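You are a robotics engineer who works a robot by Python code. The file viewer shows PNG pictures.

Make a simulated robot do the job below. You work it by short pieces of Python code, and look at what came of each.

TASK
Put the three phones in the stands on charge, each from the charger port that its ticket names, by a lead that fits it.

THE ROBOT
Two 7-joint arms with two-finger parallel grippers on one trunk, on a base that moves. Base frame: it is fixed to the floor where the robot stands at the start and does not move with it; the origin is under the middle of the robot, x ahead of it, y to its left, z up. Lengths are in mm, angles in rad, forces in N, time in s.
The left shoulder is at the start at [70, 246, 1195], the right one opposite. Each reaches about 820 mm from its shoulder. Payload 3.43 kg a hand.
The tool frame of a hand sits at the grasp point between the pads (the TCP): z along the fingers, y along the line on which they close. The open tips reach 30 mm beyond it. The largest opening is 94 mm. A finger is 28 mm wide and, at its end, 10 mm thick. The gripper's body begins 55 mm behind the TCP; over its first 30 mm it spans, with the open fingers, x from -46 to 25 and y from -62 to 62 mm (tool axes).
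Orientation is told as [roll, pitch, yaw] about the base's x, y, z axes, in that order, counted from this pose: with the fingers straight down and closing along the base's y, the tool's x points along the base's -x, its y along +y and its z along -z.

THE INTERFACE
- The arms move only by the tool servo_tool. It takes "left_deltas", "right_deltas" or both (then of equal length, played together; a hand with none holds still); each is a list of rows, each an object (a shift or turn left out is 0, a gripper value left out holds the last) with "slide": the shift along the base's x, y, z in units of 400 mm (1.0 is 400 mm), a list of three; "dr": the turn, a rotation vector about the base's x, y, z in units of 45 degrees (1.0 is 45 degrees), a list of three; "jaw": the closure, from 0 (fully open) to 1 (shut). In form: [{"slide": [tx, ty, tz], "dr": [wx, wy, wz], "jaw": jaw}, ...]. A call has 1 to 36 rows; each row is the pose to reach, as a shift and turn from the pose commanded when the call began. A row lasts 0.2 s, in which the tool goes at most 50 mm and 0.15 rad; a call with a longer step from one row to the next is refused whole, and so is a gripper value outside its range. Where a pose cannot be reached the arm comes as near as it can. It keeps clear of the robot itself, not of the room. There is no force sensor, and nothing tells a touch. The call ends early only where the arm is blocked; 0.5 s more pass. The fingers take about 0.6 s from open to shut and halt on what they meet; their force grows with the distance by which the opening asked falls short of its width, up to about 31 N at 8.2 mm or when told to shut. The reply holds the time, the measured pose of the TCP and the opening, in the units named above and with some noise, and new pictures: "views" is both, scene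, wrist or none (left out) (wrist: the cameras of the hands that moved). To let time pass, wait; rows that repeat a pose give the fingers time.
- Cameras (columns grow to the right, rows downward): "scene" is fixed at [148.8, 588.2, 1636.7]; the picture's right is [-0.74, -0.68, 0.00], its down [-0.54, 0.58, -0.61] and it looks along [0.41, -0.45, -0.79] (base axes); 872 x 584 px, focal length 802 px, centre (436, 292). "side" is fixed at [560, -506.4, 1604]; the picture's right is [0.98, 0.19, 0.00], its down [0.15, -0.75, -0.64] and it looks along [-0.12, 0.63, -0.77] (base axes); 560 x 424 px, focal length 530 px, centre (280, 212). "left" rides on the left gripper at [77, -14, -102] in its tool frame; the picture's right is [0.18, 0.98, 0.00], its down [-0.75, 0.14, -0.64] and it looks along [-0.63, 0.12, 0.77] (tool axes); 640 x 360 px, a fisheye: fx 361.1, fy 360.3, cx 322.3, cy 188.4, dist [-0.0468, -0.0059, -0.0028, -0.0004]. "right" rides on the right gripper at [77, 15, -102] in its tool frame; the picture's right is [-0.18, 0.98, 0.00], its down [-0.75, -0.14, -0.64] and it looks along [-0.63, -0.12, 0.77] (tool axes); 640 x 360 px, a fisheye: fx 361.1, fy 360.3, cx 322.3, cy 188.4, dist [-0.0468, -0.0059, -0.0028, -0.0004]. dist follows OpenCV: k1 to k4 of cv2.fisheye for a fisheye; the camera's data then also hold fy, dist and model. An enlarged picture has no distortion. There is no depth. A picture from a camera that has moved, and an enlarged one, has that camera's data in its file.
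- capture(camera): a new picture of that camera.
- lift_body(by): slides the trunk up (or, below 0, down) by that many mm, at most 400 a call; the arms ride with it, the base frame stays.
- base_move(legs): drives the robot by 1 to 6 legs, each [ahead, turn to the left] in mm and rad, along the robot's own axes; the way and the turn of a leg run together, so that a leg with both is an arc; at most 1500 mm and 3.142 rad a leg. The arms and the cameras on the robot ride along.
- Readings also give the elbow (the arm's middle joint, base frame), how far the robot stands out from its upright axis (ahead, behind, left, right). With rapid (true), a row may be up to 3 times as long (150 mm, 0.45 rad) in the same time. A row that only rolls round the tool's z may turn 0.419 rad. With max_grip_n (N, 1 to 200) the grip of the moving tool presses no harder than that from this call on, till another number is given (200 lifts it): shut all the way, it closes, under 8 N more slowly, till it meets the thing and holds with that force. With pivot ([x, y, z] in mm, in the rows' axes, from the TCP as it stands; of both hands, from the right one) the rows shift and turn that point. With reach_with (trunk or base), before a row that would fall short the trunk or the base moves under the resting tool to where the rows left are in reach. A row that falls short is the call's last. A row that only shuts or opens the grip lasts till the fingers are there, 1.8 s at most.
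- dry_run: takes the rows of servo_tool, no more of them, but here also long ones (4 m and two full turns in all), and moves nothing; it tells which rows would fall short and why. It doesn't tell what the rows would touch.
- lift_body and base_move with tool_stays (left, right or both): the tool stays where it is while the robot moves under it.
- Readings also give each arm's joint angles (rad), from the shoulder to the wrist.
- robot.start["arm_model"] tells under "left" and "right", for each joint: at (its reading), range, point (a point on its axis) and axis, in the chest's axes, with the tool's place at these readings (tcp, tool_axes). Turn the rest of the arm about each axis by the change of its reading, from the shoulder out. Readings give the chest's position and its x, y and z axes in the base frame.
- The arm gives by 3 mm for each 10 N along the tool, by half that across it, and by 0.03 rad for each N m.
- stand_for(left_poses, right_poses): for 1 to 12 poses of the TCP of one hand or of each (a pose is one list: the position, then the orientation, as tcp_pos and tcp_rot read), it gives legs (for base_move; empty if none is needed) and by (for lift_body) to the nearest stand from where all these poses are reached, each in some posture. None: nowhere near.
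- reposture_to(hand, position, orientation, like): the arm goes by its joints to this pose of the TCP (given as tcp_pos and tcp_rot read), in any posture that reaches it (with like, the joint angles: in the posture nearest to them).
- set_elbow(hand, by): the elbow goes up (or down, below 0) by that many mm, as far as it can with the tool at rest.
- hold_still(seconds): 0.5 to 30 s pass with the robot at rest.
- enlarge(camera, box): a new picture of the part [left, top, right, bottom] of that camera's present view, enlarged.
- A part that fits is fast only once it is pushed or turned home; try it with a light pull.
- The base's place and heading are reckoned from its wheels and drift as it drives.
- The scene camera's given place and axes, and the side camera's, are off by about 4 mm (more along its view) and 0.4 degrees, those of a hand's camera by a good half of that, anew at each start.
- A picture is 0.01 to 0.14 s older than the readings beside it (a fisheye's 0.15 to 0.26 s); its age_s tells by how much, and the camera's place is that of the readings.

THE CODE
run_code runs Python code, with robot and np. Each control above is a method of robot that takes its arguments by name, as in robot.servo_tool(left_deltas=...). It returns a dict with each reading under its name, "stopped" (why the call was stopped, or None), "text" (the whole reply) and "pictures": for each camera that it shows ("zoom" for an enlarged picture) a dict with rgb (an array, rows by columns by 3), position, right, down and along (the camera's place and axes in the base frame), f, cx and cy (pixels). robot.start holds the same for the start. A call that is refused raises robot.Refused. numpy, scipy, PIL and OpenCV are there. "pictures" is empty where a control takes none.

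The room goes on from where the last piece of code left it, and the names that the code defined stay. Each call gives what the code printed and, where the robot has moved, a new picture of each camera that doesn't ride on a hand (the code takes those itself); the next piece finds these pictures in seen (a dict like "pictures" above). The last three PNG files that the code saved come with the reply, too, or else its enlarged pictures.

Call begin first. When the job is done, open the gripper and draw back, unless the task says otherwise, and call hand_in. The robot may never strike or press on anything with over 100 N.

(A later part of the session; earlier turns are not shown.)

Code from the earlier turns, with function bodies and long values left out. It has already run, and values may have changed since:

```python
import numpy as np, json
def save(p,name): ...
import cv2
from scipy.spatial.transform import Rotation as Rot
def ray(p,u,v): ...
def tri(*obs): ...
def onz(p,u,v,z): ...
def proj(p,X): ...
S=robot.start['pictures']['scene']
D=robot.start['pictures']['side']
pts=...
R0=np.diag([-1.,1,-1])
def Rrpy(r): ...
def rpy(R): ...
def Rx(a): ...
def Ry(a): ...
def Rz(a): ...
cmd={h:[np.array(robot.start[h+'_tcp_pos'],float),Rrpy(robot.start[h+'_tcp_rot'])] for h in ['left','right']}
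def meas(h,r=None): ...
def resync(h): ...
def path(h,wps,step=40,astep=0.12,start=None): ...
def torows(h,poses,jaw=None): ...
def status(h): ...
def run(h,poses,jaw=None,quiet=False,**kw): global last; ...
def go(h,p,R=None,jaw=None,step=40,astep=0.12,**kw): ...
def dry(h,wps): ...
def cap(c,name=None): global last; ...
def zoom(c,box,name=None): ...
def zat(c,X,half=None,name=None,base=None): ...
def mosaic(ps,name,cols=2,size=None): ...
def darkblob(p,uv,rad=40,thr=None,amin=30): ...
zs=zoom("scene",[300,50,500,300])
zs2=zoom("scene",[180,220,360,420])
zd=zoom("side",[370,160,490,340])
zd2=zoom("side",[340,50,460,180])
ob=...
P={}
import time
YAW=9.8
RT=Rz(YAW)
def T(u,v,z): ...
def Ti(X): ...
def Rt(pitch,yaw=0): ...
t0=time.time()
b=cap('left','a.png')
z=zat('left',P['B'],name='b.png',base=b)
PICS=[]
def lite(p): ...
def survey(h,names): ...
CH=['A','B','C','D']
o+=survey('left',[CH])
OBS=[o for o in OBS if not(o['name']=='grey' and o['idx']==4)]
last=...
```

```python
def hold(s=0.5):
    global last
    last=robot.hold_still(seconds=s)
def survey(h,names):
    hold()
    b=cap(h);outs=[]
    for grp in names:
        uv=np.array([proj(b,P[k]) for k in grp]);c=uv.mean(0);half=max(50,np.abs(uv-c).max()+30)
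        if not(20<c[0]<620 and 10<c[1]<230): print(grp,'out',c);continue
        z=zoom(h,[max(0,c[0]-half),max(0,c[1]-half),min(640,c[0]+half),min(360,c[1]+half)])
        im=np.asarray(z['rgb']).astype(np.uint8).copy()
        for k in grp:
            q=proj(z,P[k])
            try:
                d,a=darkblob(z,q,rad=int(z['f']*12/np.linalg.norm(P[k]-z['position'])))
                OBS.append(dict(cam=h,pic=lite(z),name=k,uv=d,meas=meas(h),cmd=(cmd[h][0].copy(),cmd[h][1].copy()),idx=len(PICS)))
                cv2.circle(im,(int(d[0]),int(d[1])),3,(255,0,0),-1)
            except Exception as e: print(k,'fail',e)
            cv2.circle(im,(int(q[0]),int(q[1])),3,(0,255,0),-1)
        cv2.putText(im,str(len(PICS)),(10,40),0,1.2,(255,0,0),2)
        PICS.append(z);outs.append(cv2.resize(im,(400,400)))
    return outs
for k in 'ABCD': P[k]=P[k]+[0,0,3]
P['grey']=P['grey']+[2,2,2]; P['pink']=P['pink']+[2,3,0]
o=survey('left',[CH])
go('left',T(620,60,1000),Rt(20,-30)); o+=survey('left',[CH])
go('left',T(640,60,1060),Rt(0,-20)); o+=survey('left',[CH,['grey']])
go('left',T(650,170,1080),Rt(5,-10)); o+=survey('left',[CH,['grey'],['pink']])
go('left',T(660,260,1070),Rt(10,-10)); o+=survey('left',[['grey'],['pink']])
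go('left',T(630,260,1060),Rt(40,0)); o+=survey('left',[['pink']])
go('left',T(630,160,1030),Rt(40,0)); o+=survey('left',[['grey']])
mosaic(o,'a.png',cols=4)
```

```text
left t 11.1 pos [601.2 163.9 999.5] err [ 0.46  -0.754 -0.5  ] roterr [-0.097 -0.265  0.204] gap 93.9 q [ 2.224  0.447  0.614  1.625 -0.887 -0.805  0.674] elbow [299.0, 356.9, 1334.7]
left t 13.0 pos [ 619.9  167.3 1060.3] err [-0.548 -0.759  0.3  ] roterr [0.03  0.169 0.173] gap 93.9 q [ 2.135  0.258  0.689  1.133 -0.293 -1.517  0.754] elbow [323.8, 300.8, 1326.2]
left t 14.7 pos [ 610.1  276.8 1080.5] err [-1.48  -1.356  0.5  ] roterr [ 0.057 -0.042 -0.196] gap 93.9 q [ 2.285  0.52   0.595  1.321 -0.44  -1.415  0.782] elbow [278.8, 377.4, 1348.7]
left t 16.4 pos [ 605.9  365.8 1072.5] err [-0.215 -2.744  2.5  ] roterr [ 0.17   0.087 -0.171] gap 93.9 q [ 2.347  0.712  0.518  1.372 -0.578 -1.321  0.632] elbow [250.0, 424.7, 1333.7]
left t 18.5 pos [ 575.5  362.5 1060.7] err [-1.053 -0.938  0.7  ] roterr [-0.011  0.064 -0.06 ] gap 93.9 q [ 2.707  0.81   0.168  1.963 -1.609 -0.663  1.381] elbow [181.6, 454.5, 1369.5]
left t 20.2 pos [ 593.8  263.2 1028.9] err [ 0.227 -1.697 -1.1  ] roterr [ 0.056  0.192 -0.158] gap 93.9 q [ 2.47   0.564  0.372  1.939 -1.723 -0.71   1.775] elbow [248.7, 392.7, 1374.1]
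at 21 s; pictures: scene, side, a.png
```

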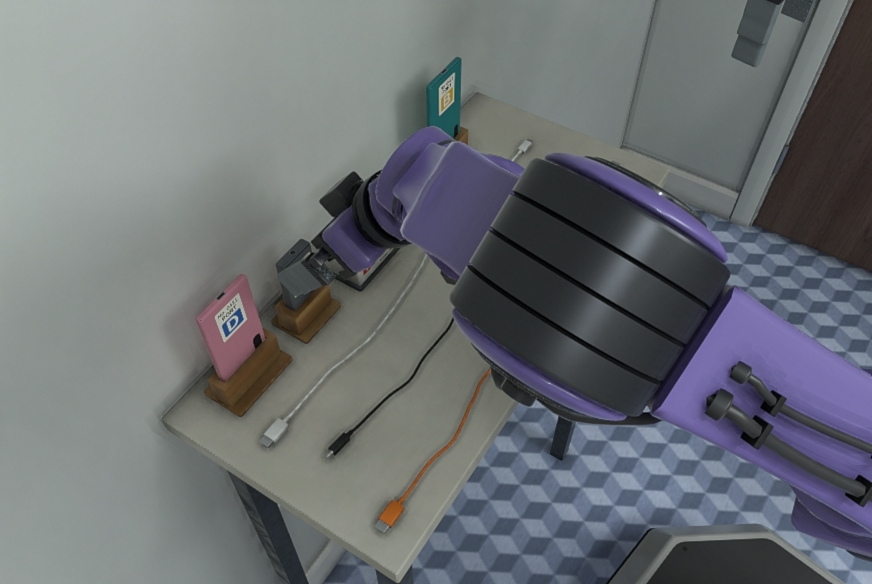

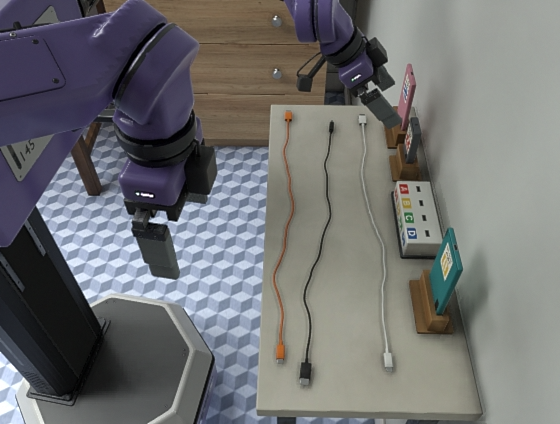

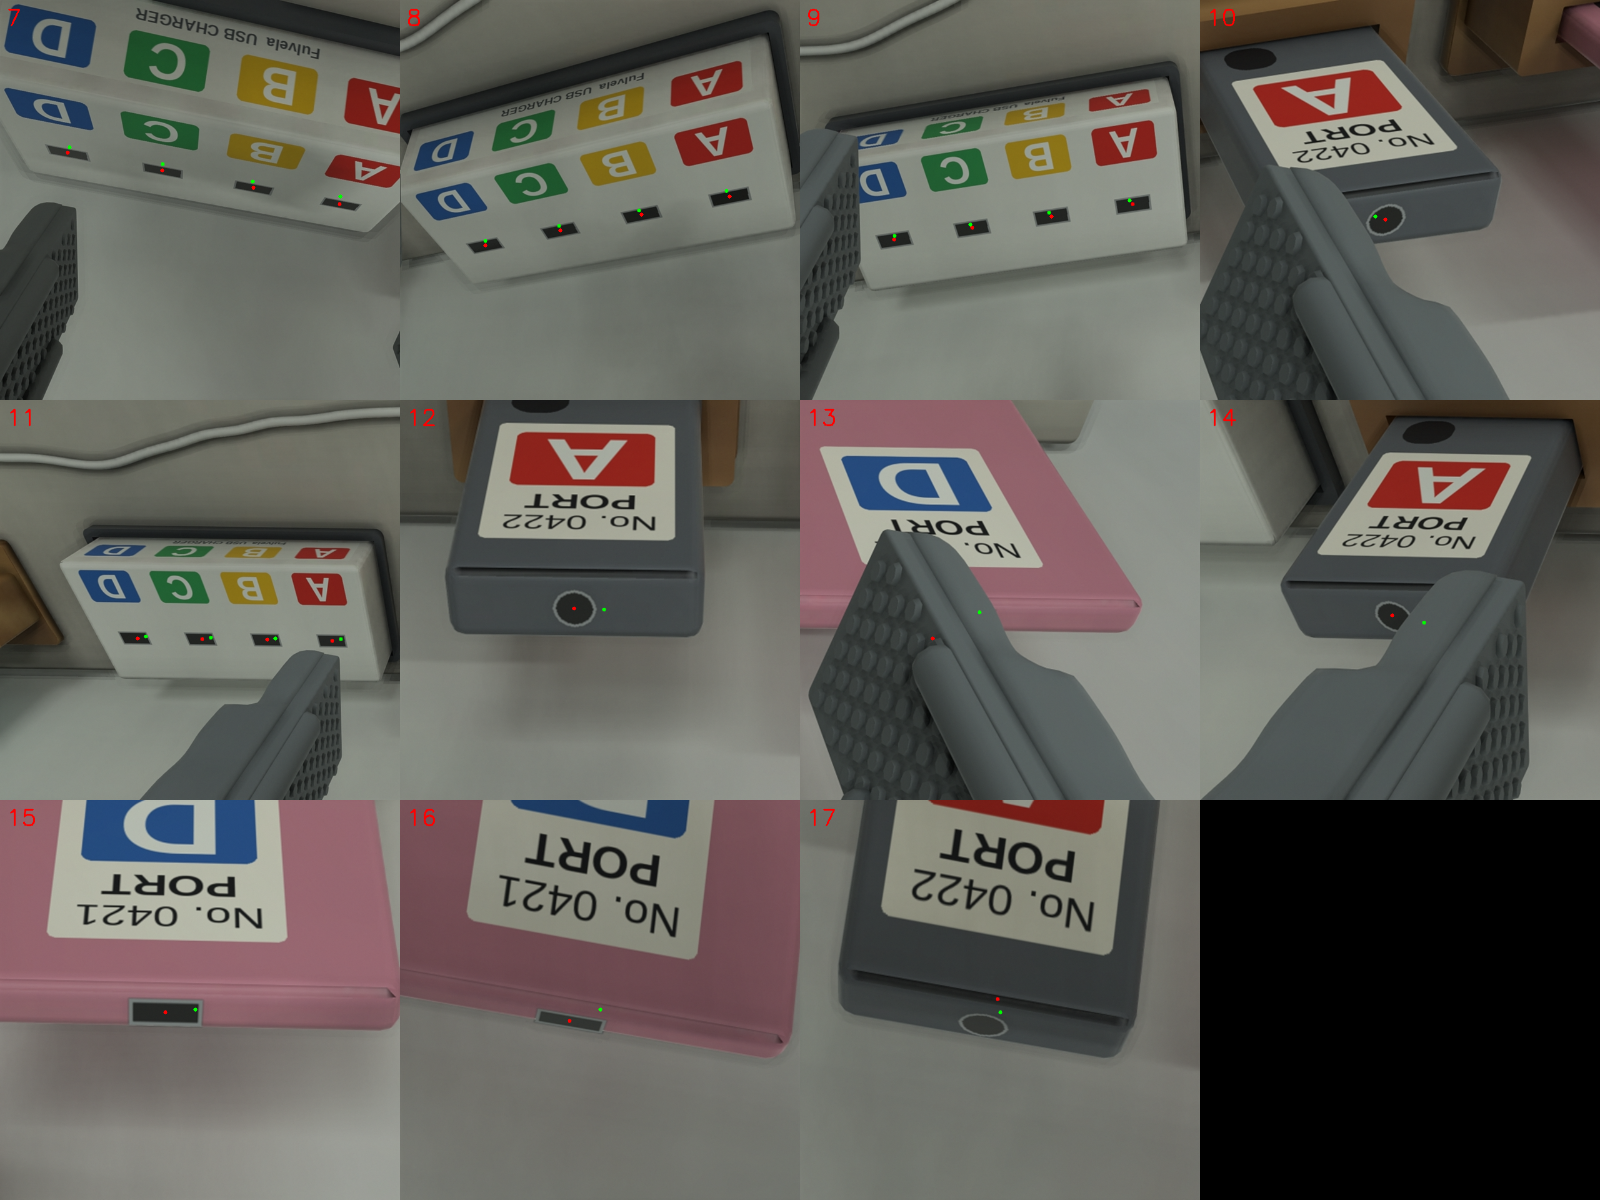

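```python
for o_ in OBS:
    if o_['idx']==17: o_['uv']=np.array([183.5,225.])*1.6
OBS=[o for o in OBS if o['idx'] not in (13,14)]
OBS.append(dict(cam='left',pic=lite(PICS[4]),name='grey',uv=np.array([190,207.5])*1.6,meas=[o for o in OBS if o['idx']==3][0]['meas'],idx=4))
go('left',T(540,250,1060),Rt(0,-20))
dry('right',[(T(600,-170,1100),Rt(5,10)),(T(660,-160,1080),Rt(10,10)),(T(630,-160,1070),Rt(40,0)),(T(600,-40,1000),Rt(30,20))])
go('right',T(600,-170,1100),Rt(5,10)); o=survey('right',[CH,['teal']])
go('right',T(655,-160,1080),Rt(10,10)); o+=survey('right',[CH,['teal']])
go('right',T(630,-160,1075),Rt(40,0)); o+=survey('right',[['teal']])
go('right',T(620,-60,1060),Rt(20,25)); o+=survey('right',[CH,['teal']])
go('right',T(630,-20,980),Rt(35,15)); o+=survey('right',[CH])
mosaic(o,'a.png',cols=4)
```

```text
left t 22.7 pos [ 488.1  338.  1059. ] err [-1.468 -0.265 -1.   ] roterr [-0.21  -0.195 -0.228] gap 93.9 q [ 2.634  0.846  0.36   1.817 -0.59  -1.419  0.677] elbow [193.1, 456.9, 1352.1]
every row is in reach
right t 24.7 pos [ 620.2  -66.  1100. ] err [ 0.02  -0.606  0.   ] roterr [-0.098  0.103 -0.152] gap 93.8 q [ 2.084  0.14   0.93   1.045 -0.403 -1.588  0.808] elbow [331.6, -262.2, 1322.2]
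right t 26.2 pos [ 673.2  -47.7 1079. ] err [ 0.524 -1.522 -1.   ] roterr [ 0.019  0.283 -0.128] gap 93.8 q [ 1.929 -0.017  0.927  0.698 -0.424 -1.559  0.681] elbow [344.4, -216.5, 1278.8]
right t 28.3 pos [ 648.8  -51.2 1074.7] err [ 0.76  -0.767 -0.3  ] roterr [ 0.138 -0.027 -0.121] gap 93.8 q [ 2.335  0.098  0.607  1.541 -1.197 -0.599  1.299] elbow [297.6, -256.3, 1378.8]
right t 30.4 pos [ 621.2   46.3 1058.1] err [ 0.035 -0.105 -1.9  ] roterr [-0.242  0.255 -0.155] gap 93.8 q [ 2.014  0.016  0.981  1.112 -0.686 -1.15   0.618] elbow [340.4, -222.9, 1306.7]
right t 32.1 pos [625.5  88.  979.2] err [ 1.289  0.476 -0.8  ] roterr [ 0.112 -0.019  0.247] gap 93.8 q [ 2.037 -0.173  0.7    1.248 -1.107 -0.574  1.068] elbow [331.6, -181.2, 1301.3]
at 33 s; pictures: scene, side, a.png
```

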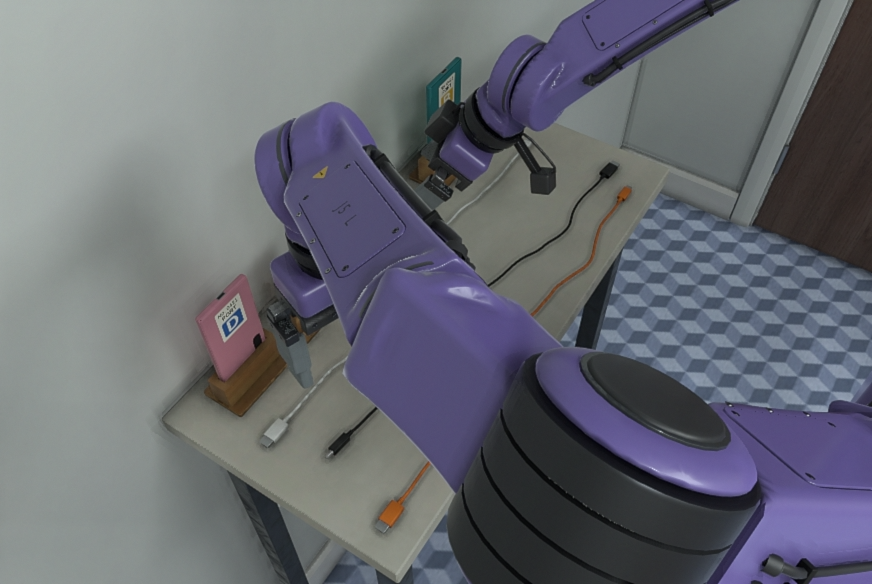

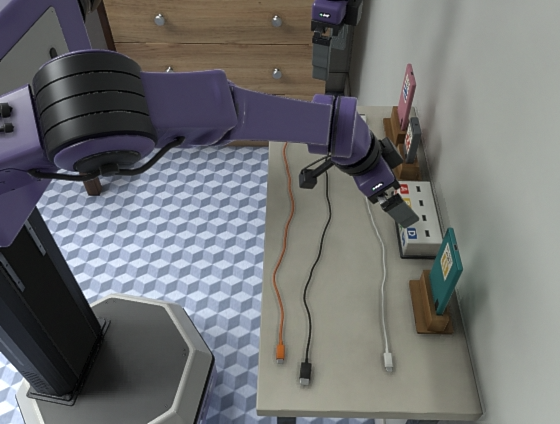

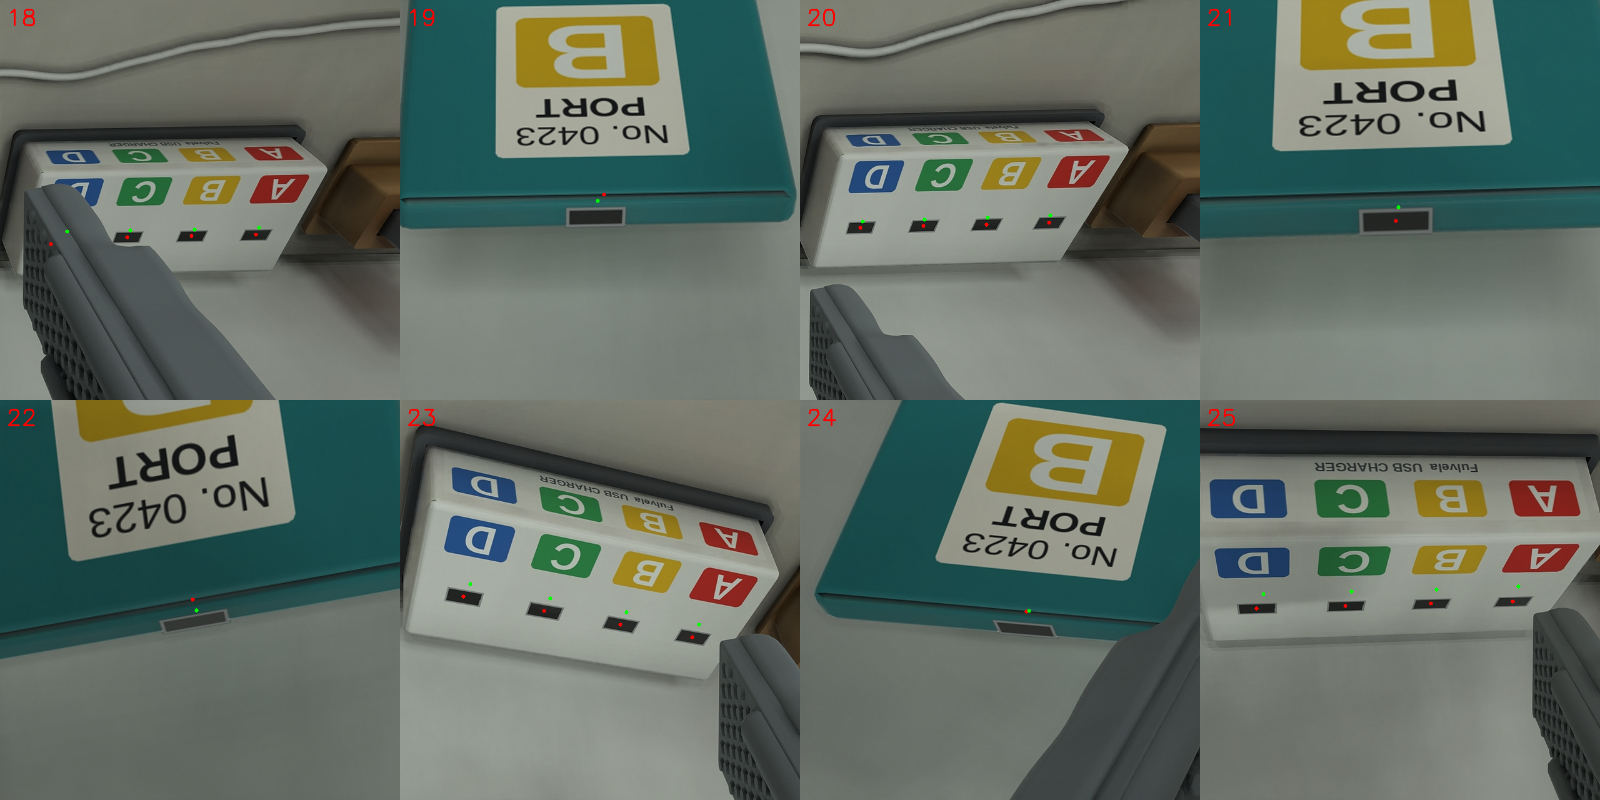

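```python
from scipy.optimize import least_squares
OBS=[o for o in OBS if not(o['idx']==18 and o['name']=='D')]
for o_ in OBS:
    if o_['idx']==19: o_['uv']=np.array([195.5,217.])*1.6
    if o_['idx']==22: o_['uv']=np.array([195,221.5])*1.6
    if o_['idx']==24: o_['uv']=np.array([226,229.])*1.6
go('right',T(560,-200,1080),Rt(0,20))
FO=[]
for k,o in ob.items():
    for p,u,v in o:
        c='scene' if p is zs or p is zs2 else ('side' if p is zd or p is zd2 else None)
        if c: FO.append(dict(cam=c,pic=lite(p),name=k,uv=np.array([u,v],float),idx=-1))
def Rcam(p): return np.array([p['right'],p['down'],p['along']]).T
names=list(P);cams=['left','right','scene','side']
def corr(p,x):
    R=Rcam(p);U,_,Vt=np.linalg.svd(R);R=U@Vt
    q=dict(p);q['position']=np.array(p['position'])+R@x[:3]
    R2=R@Rot.from_rotvec(x[3:6]/1000).as_matrix()
    q['right'],q['down'],q['along']=R2.T
    return q
def resid(x,obs,verbose=False):
    X={k:x[3*i:3*i+3] for i,k in enumerate(names)};C={c:x[21+6*i:27+6*i] for i,c in enumerate(cams)}
    r=[]
    for o in obs:
        q=corr(o['pic'],C[o['cam']]);d=(X[o['name']]-q['position'])@q['along']
        e=(proj(q,X[o['name']])-o['uv'])*d/q['f']
        if verbose: print(o['cam'],o['idx'],o['name'],e)
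        r+=list(e/0.4)
    for c in cams:
        s=(2.5,4.5) if c in('left','right') else (5,7)
        r+=list(C[c][:3]/s[0])+list(C[c][3:]/s[1])
    return np.array(r)
x0=np.concatenate([P[k] for k in names]+[np.zeros(24)])
sol=least_squares(resid,x0,args=(OBS+FO,),loss='soft_l1')
resid(sol.x,OBS+FO,True)
for i,k in enumerate(names): print(k,sol.x[3*i:3*i+3],Ti(sol.x[3*i:3*i+3]))
for i,c in enumerate(cams): print(c,sol.x[21+6*i:27+6*i])
```

```text
right t 34.4 pos [ 584.3 -101.6 1081.2] err [-1.57   0.164  1.2  ] roterr [0.277 0.093 0.051] gap 93.8 q [ 2.147  0.264  0.88   1.262 -0.393 -1.574  0.648] elbow [321.3, -297.1, 1335.5]
left 0 A [-1.213  0.579]
left 0 B [-1.34   0.704]
left 0 C [-1.443  0.7  ]
left 0 D [-1.439  0.788]
left 1 teal [0.036 1.909]
left 2 pink [-0.129  0.253]
left 3 A [1.346 0.309]
left 3 B [1.351 0.502]
left 3 C [1.385 0.638]
left 3 D [1.587 0.797]
left 5 A [ 0.01  -0.507]
left 5 B [-0.008 -0.428]
left 5 C [-0.075 -0.507]
left 5 D [ 0.018 -0.443]
left 6 A [ 0.36  -0.311]
left 6 B [ 0.11  -0.165]
left 6 C [-0.015 -0.163]
left 6 D [-0.09  -0.009]
left 7 A [ 0.303 -0.001]
left 7 B [-0.017  0.125]
left 7 C [-0.163  0.122]
left 7 D [-0.217  0.279]
left 8 A [-0.291  0.217]
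left 8 B [-0.196  0.281]
left 8 C [-0.055  0.208]
left 8 D [0.175 0.193]
left 9 A [-0.848 -1.192]
left 9 B [-0.739 -0.975]
left 9 C [-0.614 -0.843]
left 9 D [-0.391 -0.736]
left 10 grey [-0.924 -1.074]
left 11 A [ 1.383 -0.454]
left 11 B [ 1.125 -0.34 ]
left 11 C [ 0.814 -0.181]
left 11 D [ 0.548 -0.15 ]
left 12 grey [ 2.169 -0.209]
left 15 pink [0.22  0.191]
left 16 pink [-0.124  0.112]
left 17 grey [-0.752 -0.475]
left 4 grey [1.207 0.231]
right 18 A [0.338 0.284]
right 18 B [0.349 0.278]
right 18 C [0.438 0.195]
right 19 teal [ 0.241 -0.484]
right 20 A [-0.411 -0.22 ]
right 20 B [-0.363 -0.104]
right 20 C [-0.299 -0.068]
right 20 D [-0.132 -0.022]
right 21 teal [0.286 0.123]
right 22 teal [0.051 0.284]
right 23 A [ 0.083 -0.274]
right 23 B [ 0.013 -0.287]
right 23 C [-0.086 -0.426]
right 23 D [-0.078 -0.466]
right 24 teal [-0.385 -0.662]
right 25 A [-0.206  0.453]
right 25 B [-0.072  0.452]
right 25 C [0.026 0.3  ]
right 25 D [0.245 0.292]
scene -1 A [ 0.05  -0.542]
side -1 A [ 0.305 -0.184]
scene -1 B [0.031 0.142]
side -1 B [-0.02  -0.059]
scene -1 C [-0.125  0.112]
side -1 C [-0.168 -0.132]
scene -1 D [0.123 0.155]
side -1 D [-0.122  0.028]
scene -1 pink [0.114 0.237]
side -1 pink [-0.29   0.199]
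scene -1 grey [-0.223 -0.414]
side -1 grey [ 0.399 -0.087]
side -1 teal [-0.001  0.319]
A [681.963 182.204 892.009] [703.025  63.469 892.009]
B [687.694 148.759 891.898] [702.979  29.537 891.898]
C [693.398 115.323 891.581] [702.909  -4.383 891.581]
D [698.997  81.991 891.533] [702.753 -38.181 891.533]
pink [ 643.4    372.633 1003.405] [ 697.437  257.683 1003.405]
grey [661.767 268.878 967.772] [697.876 152.315 967.772]
teal [ 714.37   -36.38  1011.412] [ 697.754 -157.442 1011.412]
left [-2.371 -0.18   3.63  -5.865 -0.471  7.559]
right [ 0.982 -1.239  1.118  2.012  3.479  4.73 ]
scene [-1.074 -3.9    0.937  4.438 -1.391  2.448]
side [-0.42   3.889  1.823  7.695  0.009  0.479]
at 34 s; pictures: scene, side
```

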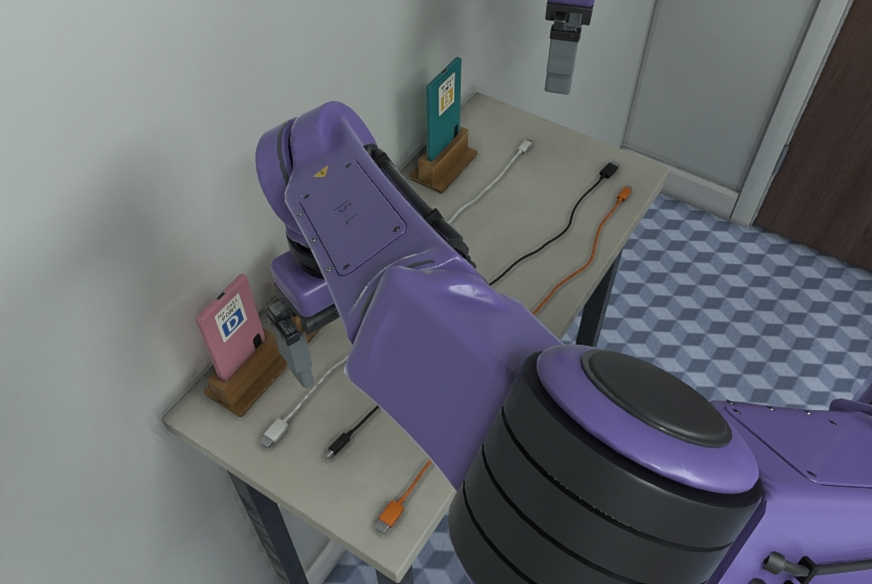

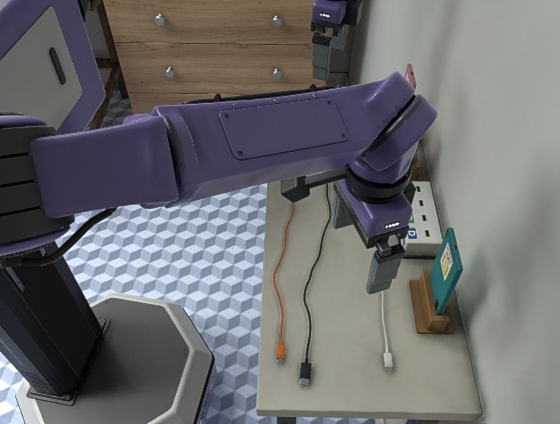

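```python
def repose(o,w):
    if 'cmd' not in o: return None
    pm,Rm=o['meas'];pc,Rc=o['cmd']
    dR=Rot.from_rotvec(Rot.from_matrix(Rc@Rm.T).as_rotvec()*w[1]).as_matrix()
    q=dict(o['pic']);q['position']=pm+(pc-pm)*w[0]+dR@(np.array(q['position'])-pm)
    for k in('right','down','along'): q[k]=dR@np.array(q[k])
    return dict(o,pic=q)
for w in [(0,0),(0.5,0),(1,0),(0,0.5),(0,1),(.5,.5),(1,1),(-.5,0),(0,-.5),(-.5,-.5)]:
    ob2=[repose(o,w) for o in OBS if 'cmd' in o]
    s=least_squares(resid,sol.x,args=(ob2+FO,),loss='linear')
    r=resid(s.x,ob2)[:-24]*0.4
    print(w,round(s.cost,1),np.sqrt((r**2).mean()))
```

```text
(0, 0) 140.7 0.5926620902951779
(0.5, 0) 181.2 0.6739843904793669
(1, 0) 277.4 0.8367062289294391
(0, 0.5) 133.7 0.5763384147050756
(0, 1) 135.7 0.5770013830194598
(0.5, 0.5) 173.1 0.6554230523397677
(1, 1) 268.6 0.8129662102154993
(-0.5, 0) 156.1 0.6253154268030292
(0, -0.5) 156.5 0.6242468664670179
(-0.5, -0.5) 170.5 0.650461048801589
at 34 s; pictures: none, as the robot has not moved
```

```python
for i,k in enumerate(names): P[k]=sol.x[3*i:3*i+3].copy()
CC={c:sol.x[21+6*i:27+6*i].copy() for i,c in enumerate(cams)}
for o in OBS[::8]: print(o['cam'],(o['meas'][1].T@Rcam(o['pic'])).ravel(), o['meas'][1].T@(o['pic']['position']-o['meas'][0]))
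def cap(c,name=None):
    r=robot.capture(camera=c);p=corr(r['pictures'][c],CC[c]);p['cam']=c
    if c in cmd: p['tool']=meas(c)
    if name: save(p,name)
    return p
def zoom(c,box,name=None):
    r=robot.enlarge(camera=c,box=[int(round(b)) for b in box]);p=corr(r['pictures']['zoom'],CC[c]);p['cam']=c
    if c in cmd: p['tool']=meas(c)
    if name: save(p,name)
    return p
Sc=corr(S,CC['scene']);Dc=corr(D,CC['side'])
for k,(a,b) in pts.items(): X,e=tri((Sc,*a),(Dc,*b));print(k,Ti(X),e)
dry('left',[(T(560,260,1060),Rt(-20,-60)),(T(600,270,990),Rt(-45,-90)),(T(623,270,877),Rt(-45,-90)),(T(600,200,1000),Rt(-45,-90)),(T(600,100,1000),Rt(0,-45)),(T(640,30,960),Rt(45,0)),(T(676,30,927),Rt(45,0))])
```

```text
left [ 0.185 -0.753 -0.632  0.983  0.141  0.119 -0.    -0.643  0.766] [  78.541  -13.061 -101.89 ]
left [ 0.184 -0.755 -0.63   0.983  0.141  0.119 -0.001 -0.641  0.768] [  78.952  -15.207 -102.453]
left [ 0.182 -0.755 -0.63   0.983  0.139  0.117 -0.001 -0.64   0.768] [  75.799  -15.253 -102.59 ]
left [ 0.184 -0.754 -0.63   0.983  0.142  0.118  0.    -0.641  0.767] [  78.239  -13.575 -103.435]
left [ 0.184 -0.753 -0.632  0.983  0.141  0.118 -0.    -0.643  0.766] [  75.988  -16.19  -103.495]
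right [-0.183 -0.754 -0.631  0.983 -0.14  -0.118  0.001 -0.642  0.766] [  76.556   13.206 -101.379]
right [-0.185 -0.753 -0.632  0.983 -0.143 -0.118 -0.001 -0.643  0.766] [  77.758   13.801 -103.339]
right [-0.185 -0.753 -0.632  0.983 -0.142 -0.119 -0.    -0.643  0.766] [  77.769   13.8   -104.569]
tab corner near left [425.966 350.283 851.215] [0.248 0.248]
tab near right [ 427.848 -327.226  849.964] [0.698 0.698]
tab far right [ 742.699 -326.902  847.462] [0.664 0.664]
whiteA [623.622 299.646 859.312] [0.053 0.053]
blackBarrel [556.011 272.095 859.449] [0.339 0.339]
orangeA [464.417 306.332 856.776] [0.343 0.343]
whiteC [ 619.03  -250.945  854.568] [0.004 0.004]
blackA [ 495.448 -270.643  854.88 ] [0.293 0.293]
orangeC [ 457.119 -240.697  856.111] [0.709 0.709]
portA [706.352  62.664 891.303] [1.741 1.741]
portD [698.374 -29.447 905.892] [2.968 2.968]
pink [ 694.456  260.04  1008.798] [0.866 0.866]
every row is in reach
at 34 s; pictures: scene, side
```

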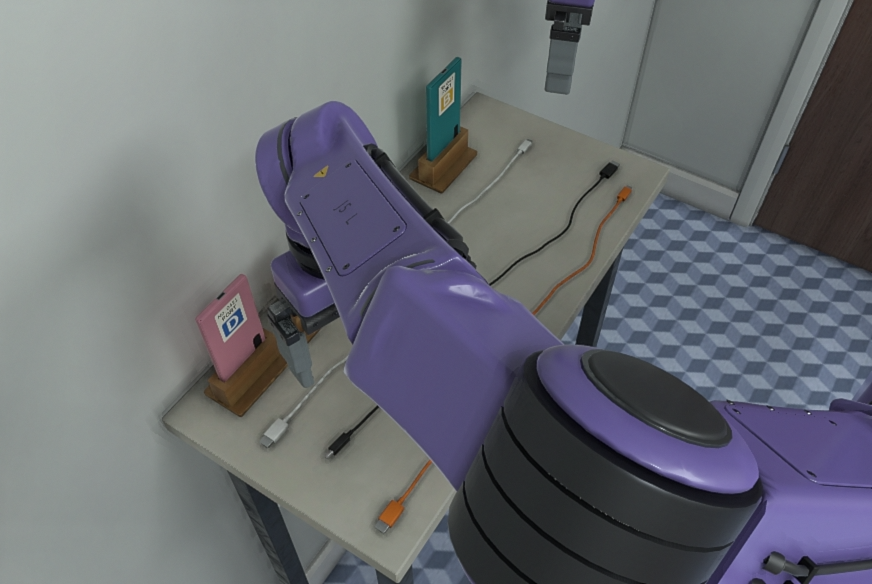

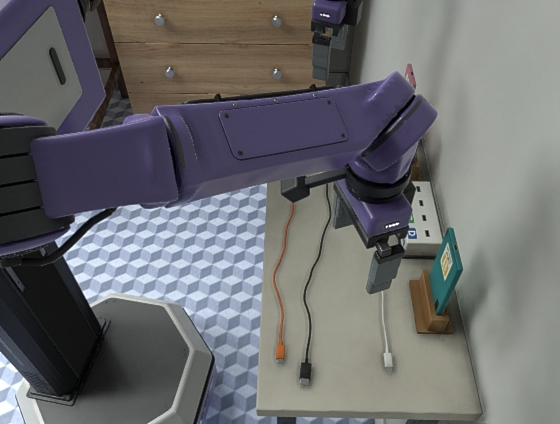

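```python
HE={}
for h in ['left','right']:
    os_=list({o['idx']:o for o in OBS if o['cam']==h}.values())
    t=np.mean([o['meas'][1].T@(o['pic']['position']-o['meas'][0]) for o in os_],0)
    Rr=Rot.from_matrix(np.array([o['meas'][1].T@Rcam(o['pic']) for o in os_])).mean().as_matrix()
    HE[h]=(t,Rr);print(h,t)
def repose2(o,w,wr=(1,0,0)):
    t,Rr=HE[o['cam']];pm,Rm=o['meas'];pc,Rc=o['cmd']
    q=dict(o['pic']);q['position']=w[0]*np.array(q['position'])+w[1]*(pm+Rm@t)+w[2]*(pc+Rc@t)
    R=wr[0]*Rcam(q)+wr[1]*Rm@Rr+wr[2]*Rc@Rr
    q['right'],q['down'],q['along']=R.T
    return dict(o,pic=q)
for w,wr in [((1,0,0),(1,0,0)),((0,1,0),(1,0,0)),((0,1,0),(0,1,0)),((0,0,1),(0,0,1)),((0,0,1),(1,0,0)),((.5,.5,0),(.5,.5,0)),((.33,.33,.34),(.33,.33,.34)),((0,.5,.5),(0,.5,.5)),((.5,0,.5),(.5,0,.5))]:
    ob2=[repose2(o,w,wr) for o in OBS if 'cmd' in o]
    s=least_squares(resid,sol.x,args=(ob2+FO,),loss='linear')
    r=resid(s.x,ob2)[:-24]*0.4
    print(w,wr,round(s.cost,1),np.sqrt((r**2).mean()))
for o in {o['idx']:o for o in OBS if 'cmd' in o}.values():
    t,Rr=HE[o['cam']];pm,Rm=o['meas'];pc,Rc=o['cmd']
    print(o['idx'],'cam-meas',o['pic']['position']-(pm+Rm@t),'cam-cmd',o['pic']['position']-(pc+Rc@t),'meas-cmd',pm-pc)
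```

```text
left [  77.451  -14.201 -102.794]
right [  77.003   13.991 -102.645]
(1, 0, 0) (1, 0, 0) 140.7 0.5926623549371395
(0, 1, 0) (1, 0, 0) 112.1 0.5309150161451422
(0, 1, 0) (0, 1, 0) 109.3 0.5165902211194461
(0, 0, 1) (0, 0, 1) 135.0 0.5606238717048793
(0, 0, 1) (1, 0, 0) 153.9 0.6238788669976059
(0.5, 0.5, 0) (0.5, 0.5, 0) 64.9 0.3922354649674168
(0.33, 0.33, 0.34) (0.33, 0.33, 0.34) 58.3 0.36644570632279416
(0, 0.5, 0.5) (0, 0.5, 0.5) 90.5 0.46263675244670155
(0.5, 0, 0.5) (0.5, 0, 0.5) 71.6 0.4077723653343121
0 cam-meas [-1.101  0.971 -1.073] cam-cmd [-1.161  1.379 -0.383] meas-cmd [-0.395  0.564  0.4  ]
1 cam-meas [-1.101  0.971 -1.073] cam-cmd [-1.161  1.379 -0.383] meas-cmd [-0.395  0.564  0.4  ]
2 cam-meas [-1.101  0.971 -1.073] cam-cmd [-1.161  1.379 -0.383] meas-cmd [-0.395  0.564  0.4  ]
3 cam-meas [-1.507 -0.998 -0.337] cam-cmd [-0.208 -2.085  0.706] meas-cmd [ 0.792 -0.815  0.7  ]
5 cam-meas [-0.614  0.407 -0.602] cam-cmd [-2.122 -1.211  0.069] meas-cmd [-1.408 -1.015  1.   ]
6 cam-meas [ 1.469 -0.815  1.026] cam-cmd [ 0.521 -0.209  0.779] meas-cmd [-0.855  0.304 -0.2  ]
7 cam-meas [ 1.344 -0.498  0.891] cam-cmd [ 0.621 -0.109  1.079] meas-cmd [-0.755  0.404  0.   ]
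8 cam-meas [-0.689  0.917  0.328] cam-cmd [-0.538 -0.597 -0.305] meas-cmd [ 0.56  -1.254 -0.1  ]
9 cam-meas [0.075 0.22  0.857] cam-cmd [-0.207 -1.197  1.006] meas-cmd [-0.348 -0.959  0.1  ]
10 cam-meas [0.075 0.22  0.857] cam-cmd [-0.207 -1.197  1.006] meas-cmd [-0.348 -0.959  0.1  ]
11 cam-meas [ 1.382 -2.     0.825] cam-cmd [-0.315 -3.155  1.347] meas-cmd [-1.58  -1.356  0.6  ]
12 cam-meas [ 1.382 -2.     0.825] cam-cmd [-0.315 -3.155  1.347] meas-cmd [-1.58  -1.356  0.6  ]
15 cam-meas [-0.407  0.552 -0.079] cam-cmd [-0.342 -1.972  2.317] meas-cmd [-0.115 -2.544  2.2  ]
16 cam-meas [0.833 0.865 0.297] cam-cmd [-0.394  0.501  1.439] meas-cmd [-1.153 -0.738  1.   ]
17 cam-meas [0.158 1.634 1.369] cam-cmd [0.185 0.442 0.639] meas-cmd [ 0.027 -1.497 -1.1  ]
18 cam-meas [ 0.786 -0.553 -1.223] cam-cmd [ 1.151 -0.355 -1.443] meas-cmd [ 0.22  -0.106 -0.4  ]
19 cam-meas [ 0.786 -0.553 -1.223] cam-cmd [ 1.151 -0.355 -1.443] meas-cmd [ 0.22  -0.106 -0.4  ]
20 cam-meas [-0.749 -0.467  0.555] cam-cmd [ 0.284 -1.261 -0.514] meas-cmd [ 0.824 -1.322 -1.4  ]
21 cam-meas [-0.749 -0.467  0.555] cam-cmd [ 0.284 -1.261 -0.514] meas-cmd [ 0.824 -1.322 -1.4  ]
22 cam-meas [ 0.157 -0.143 -0.426] cam-cmd [ 0.684 -0.583 -0.734] meas-cmd [ 0.56  -0.567 -0.2  ]
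23 cam-meas [-0.005  1.401  0.094] cam-cmd [ 0.565  1.238 -1.418] meas-cmd [ 0.235 -0.205 -2.   ]
24 cam-meas [-0.005  1.401  0.094] cam-cmd [ 0.565  1.238 -1.418] meas-cmd [ 0.235 -0.205 -2.   ]
25 cam-meas [-1.488 -0.908  1.135] cam-cmd [ 0.063 -0.972  0.185] meas-cmd [ 1.389  0.576 -0.8  ]
at 34 s; pictures: none, as the robot has not moved
```

```python
W3=(1/3,1/3,1/3)
ob2=[repose2(o,W3,W3) for o in OBS if 'cmd' in o]
sol=least_squares(resid,sol.x,args=(ob2+FO,),loss='linear')
for i,k in enumerate(names): P[k]=sol.x[3*i:3*i+3].copy();print(k,Ti(P[k]))
CC={c:sol.x[21+6*i:27+6*i].copy() for i,c in enumerate(cams)};print(CC)
WF=[W3]
def finish(p,c):
    if c in cmd:
        w=WF[0]
        q=repose2(dict(cam=c,pic=p,meas=meas(c),cmd=cmd[c]),w,w)['pic']
        t,Rr=HE[c];U,_,Vt=np.linalg.svd(Rcam(q));Rtool=U@Vt@Rr.T
        q['tool']=(q['position']-Rtool@t,Rtool);p=q
    p=corr(p,CC[c]);p['cam']=c
    return p
def cap(c,name=None):
    p=finish(robot.capture(camera=c)['pictures'][c],c)
    if name: save(p,name)
    return p
def zoom(c,box,name=None):
    p=finish(robot.enlarge(camera=c,box=[int(round(b)) for b in box])['pictures']['zoom'],c)
    if name: save(p,name)
    return p
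def intool(p):
    pt,Rtl=p['tool'];q=dict(p);q['position']=Rtl.T@(p['position']-pt)
    for k in('right','down','along'): q[k]=Rtl.T@p[k]
    return q
def jaw_for(gap): return float(np.clip(1-gap/94,0,1))
go('right',T(430,-260,1120),Rt(0,20))
run('left',path('left',[(T(560,260,1060),Rt(-20,-60)),(T(590,275,990),Rt(-45,-90))]),jaw=jaw_for(40))
hold()
b1=cap('left','a.png')
w1=zat('left',T(623,300,857),name='b.png',base=b1)
```

```text
A [703.916  63.714 890.304]
B [703.916  29.723 890.361]
C [703.933  -4.249 890.21 ]
D [703.91  -38.161 890.266]
pink [ 697.293  257.87  1001.912]
grey [697.432 152.799 966.933]
teal [ 697.247 -157.162 1011.783]
{'left': array([-2.075, -0.982,  3.863, -6.346,  0.78 , -0.295]), 'right': array([ 1.613, -2.006,  2.655,  2.037,  0.88 ,  3.945]), 'scene': array([ 1.097, -2.663,  2.632,  5.393, -4.09 , -0.484]), 'side': array([-5.916,  0.425,  1.291,  1.907,  5.96 , -4.188])}
right t 35.8 pos [ 467.8 -182.1 1121. ] err [-0.18   0.916  1.   ] roterr [0.227 0.064 0.051] gap 93.8 q [ 2.513  0.674  0.784  1.878 -0.457 -1.571  0.771] elbow [228.7, -411.7, 1378.3]
left t 39.1 pos [534.6 371.7 987.5] err [ 0.017  0.289 -2.5  ] roterr [-0.106  0.146 -0.024] gap 40.2 q [ 2.122  0.463  0.508  1.522 -0.878 -1.831 -0.068] elbow [308.5, 363.9, 1312.3]
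at 40 s; pictures: scene, side, a.png, b.png
```

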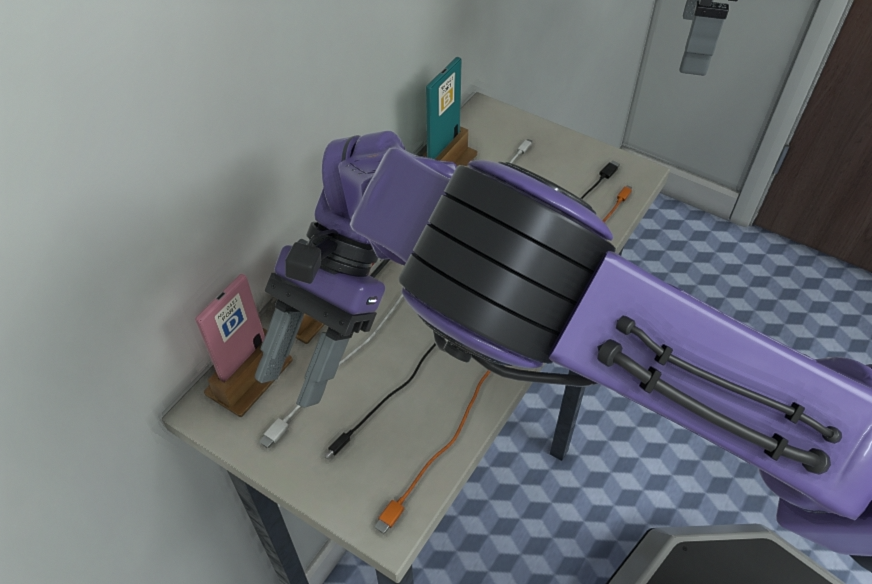

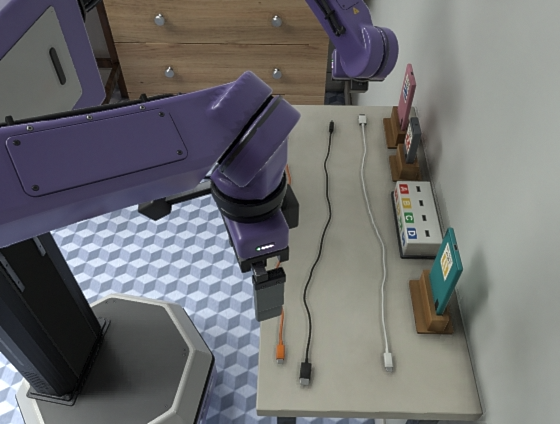

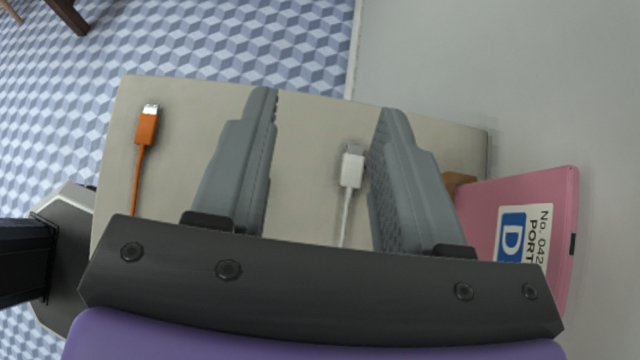

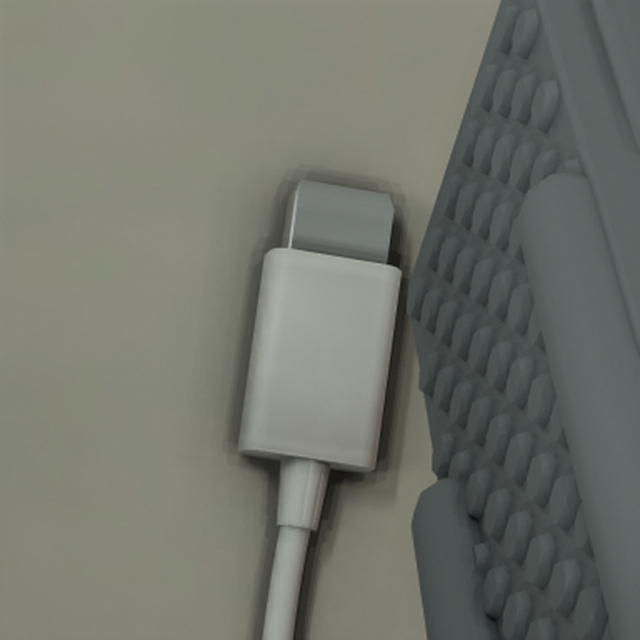

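```python
w2=zat('scene',T(623,300,857),name='a.png')
go('left',T(560,340,960),Rt(0,-90))
hold()
b2=cap('left')
print(proj(b2,T(623,300,857)))
go('left',T(590,230,935),Rt(-15,-90))
hold()
b2=cap('left','b.png')
w3=zat('left',T(623,300,857),name='c.png',base=b2)
```

```text
left t 41.5 pos [494.  428.7 960.8] err [ 0.043 -1.656  0.8  ] roterr [-0.027 -0.179 -0.071] gap 40.2 q [ 2.248  1.18   0.609  1.676 -0.93  -1.457 -0.642] elbow [183.8, 507.0, 1256.2]
[406.105 137.669]
left t 43.2 pos [539.7 324.3 934. ] err [-2.542 -2.767 -1.   ] roterr [0.143 0.249 0.103] gap 40.2 q [ 2.042  0.677  0.663  1.555 -0.923 -1.438 -0.311] elbow [291.4, 414.9, 1281.3]
at 44 s; pictures: scene, side, a.png, b.png, c.png
```

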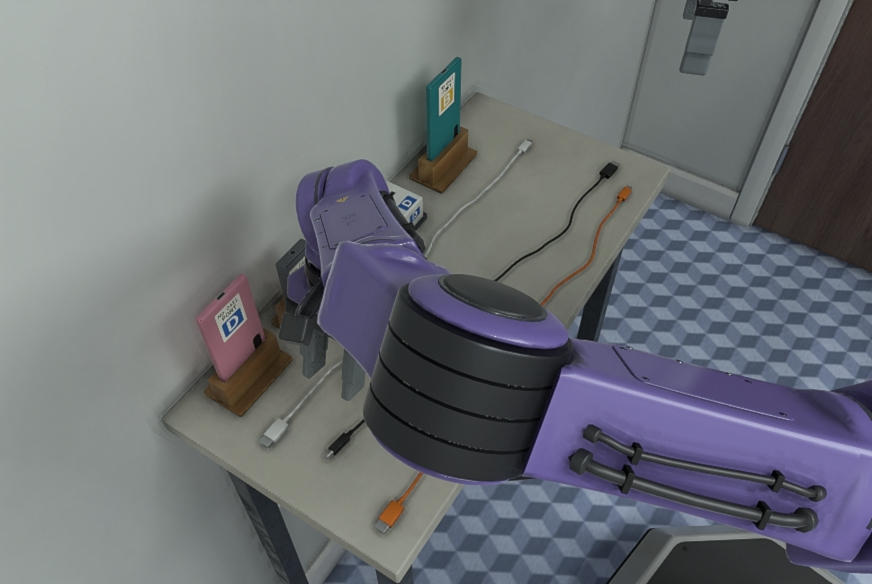

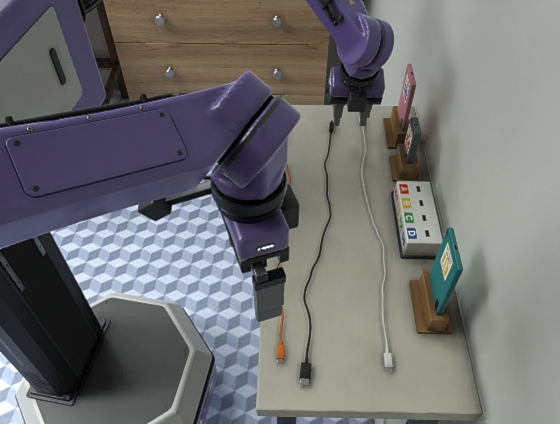

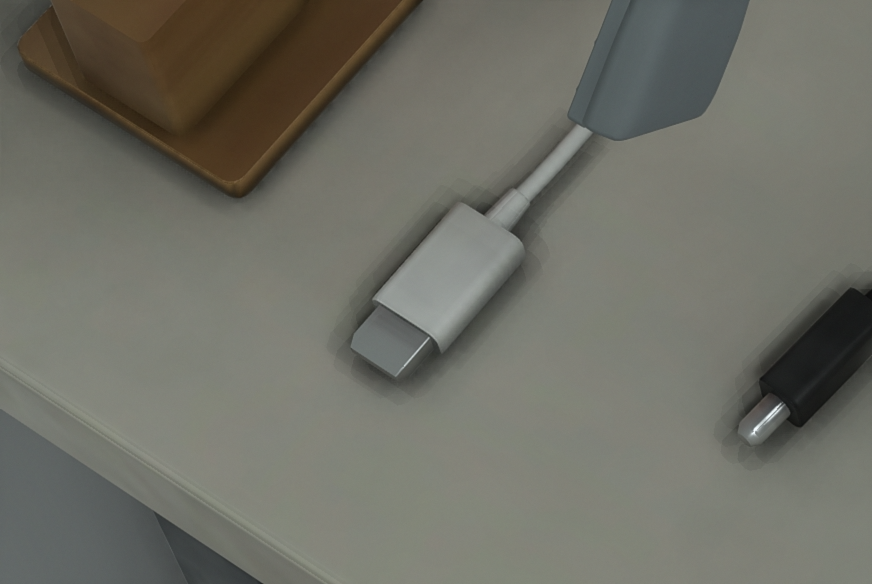

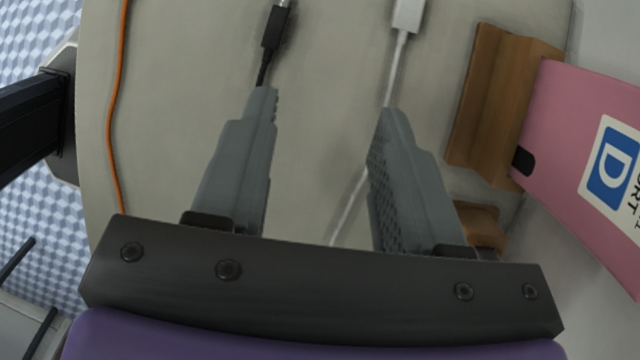

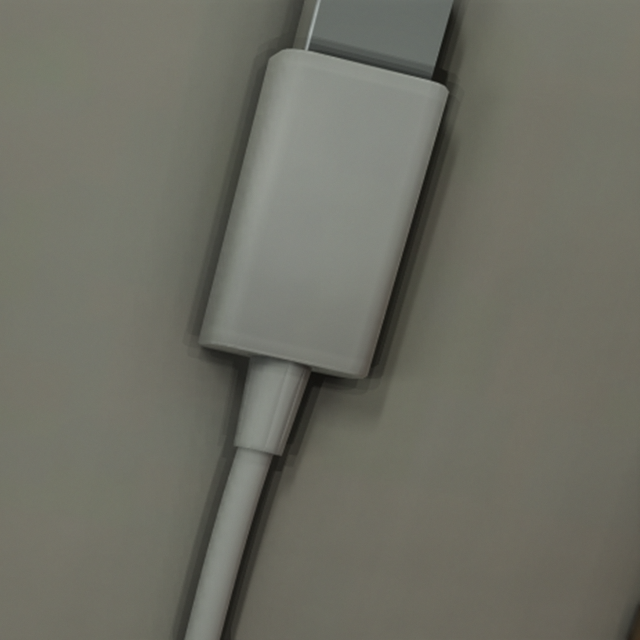

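```python
def t3(*o):
    X,e=tri(*o);print(Ti(X),e);return X
print('relief end');t3((w1,297,527),(w3,259,452),(w2,521,197))
print('front top centre');t3((w1,335,256),(w3,365,67),(w2,403,315))
print('rear top centre');t3((w1,308,459),(w3,288,360),(w2,492,218))
print('metal tip top centre');t3((w1,344,188),(w2,375,358))
for n,(u,v) in dict(FL=(265,252),FR=(402,268),RL=(239,452),RR=(375,470),mL=(283,246),mR=(389,260),tip=(342,186)).items(): print(n,Ti(onz(w1,u,v,855)))
for n,(u,v) in dict(FL=(269,56),FR=(448,89),RL=(199,343),RR=(368,375)).items(): print(n,Ti(onz(w3,u,v,855)))
bs=cap('side'); zz=zat('side',T(623,300,857),name='a.png',base=bs,half=24)
zf=zoom('left',[200,60,440,240],'b.png')
```

```text
relief end
[623.903 277.141 856.788] [0.615 1.616 1.344]
front top centre
[623.509 308.67  861.62 ] [0.829 1.25  0.688]
rear top centre
[623.237 284.944 861.443] [0.856 1.682 1.212]
metal tip top centre
[624.049 316.62  857.254] [0.51 0.51]
FL [616.528 308.329 855.   ]
FR [633.113 308.979 855.   ]
RL [616.508 284.438 855.   ]
RR [632.866 284.651 855.   ]
mL [618.569 309.371 855.   ]
mR [631.432 309.688 855.   ]
tip [624.688 317.606 855.   ]
FL [617.032 310.223 855.   ]
FR [633.919 310.827 855.   ]
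RL [616.965 286.672 855.   ]
RR [633.863 286.957 855.   ]
at 44 s; pictures: a.png, b.png
```

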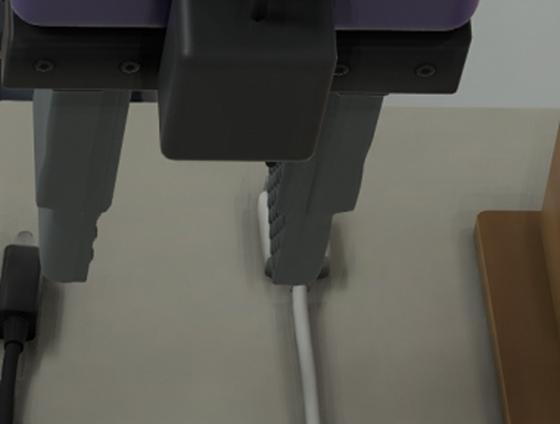

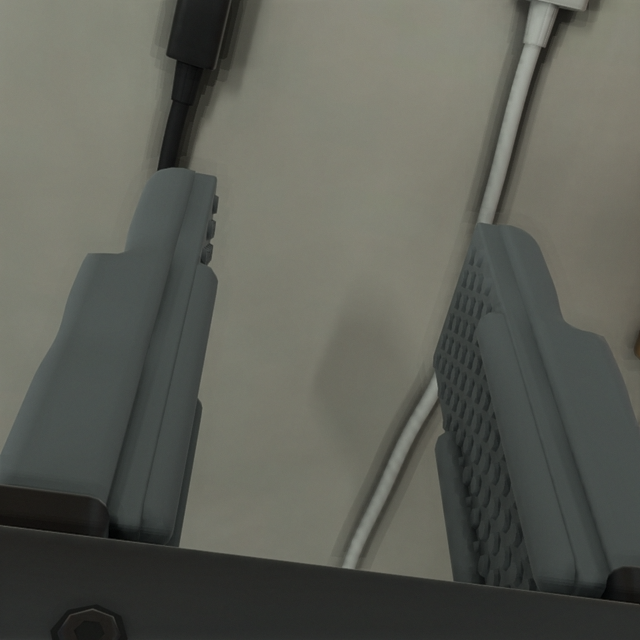

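```python
def onplane(p,u,v,n,c):
    o,d=ray(p,u,v);n=np.array(n,float);return o+d*(c-o@n)/(d@n)
q=intool(zf)
for uv in [(476,224),(434,358),(440,400),(480,318),(445,435)]: print(uv,onplane(q,*uv,[0,1,0],20.1),onplane(q,*uv,[0,1,0],21))
print(onplane(q,215,176,[0,1,0],-20.1),onplane(q,215,176,[0,1,0],-21))
go('left',T(590,230,990),Rt(-45,-90))
hold()
print(Ti(meas('left')[0]))
dry('right',[(T(430,0,1060),Rt(20,50)),(T(440,120,1000),Rt(45,50))])
zg=zat('scene',meas('left')[0],name='a.png',half=80)
```

```text
(476, 224) [14.641 20.1   29.389] [13.123 21.    32.601]
(434, 358) [-11.583  20.1    28.24 ] [-13.755  21.     31.424]
(440, 400) [-11.909  20.1    16.564] [-14.089  21.     19.457]
(480, 318) [ 8.514 20.1   11.114] [ 6.843 21.    13.87 ]
(445, 435) [-12.154  20.1     7.78 ] [-14.341  21.     10.453]
[ 34.892 -20.1   -12.921] [ 26.169 -21.      5.671]
left t 45.3 pos [541.1 324.7 988.9] err [-1.142 -2.367 -1.1  ] roterr [-0.108 -0.183 -0.061] gap 40.2 q [ 2.11   0.33   0.51   1.482 -0.775 -1.82  -0.035] elbow [323.4, 327.9, 1316.7]
[588.108 227.518 988.6  ]
every row is in reach
at 46 s; pictures: scene, side, a.png
```

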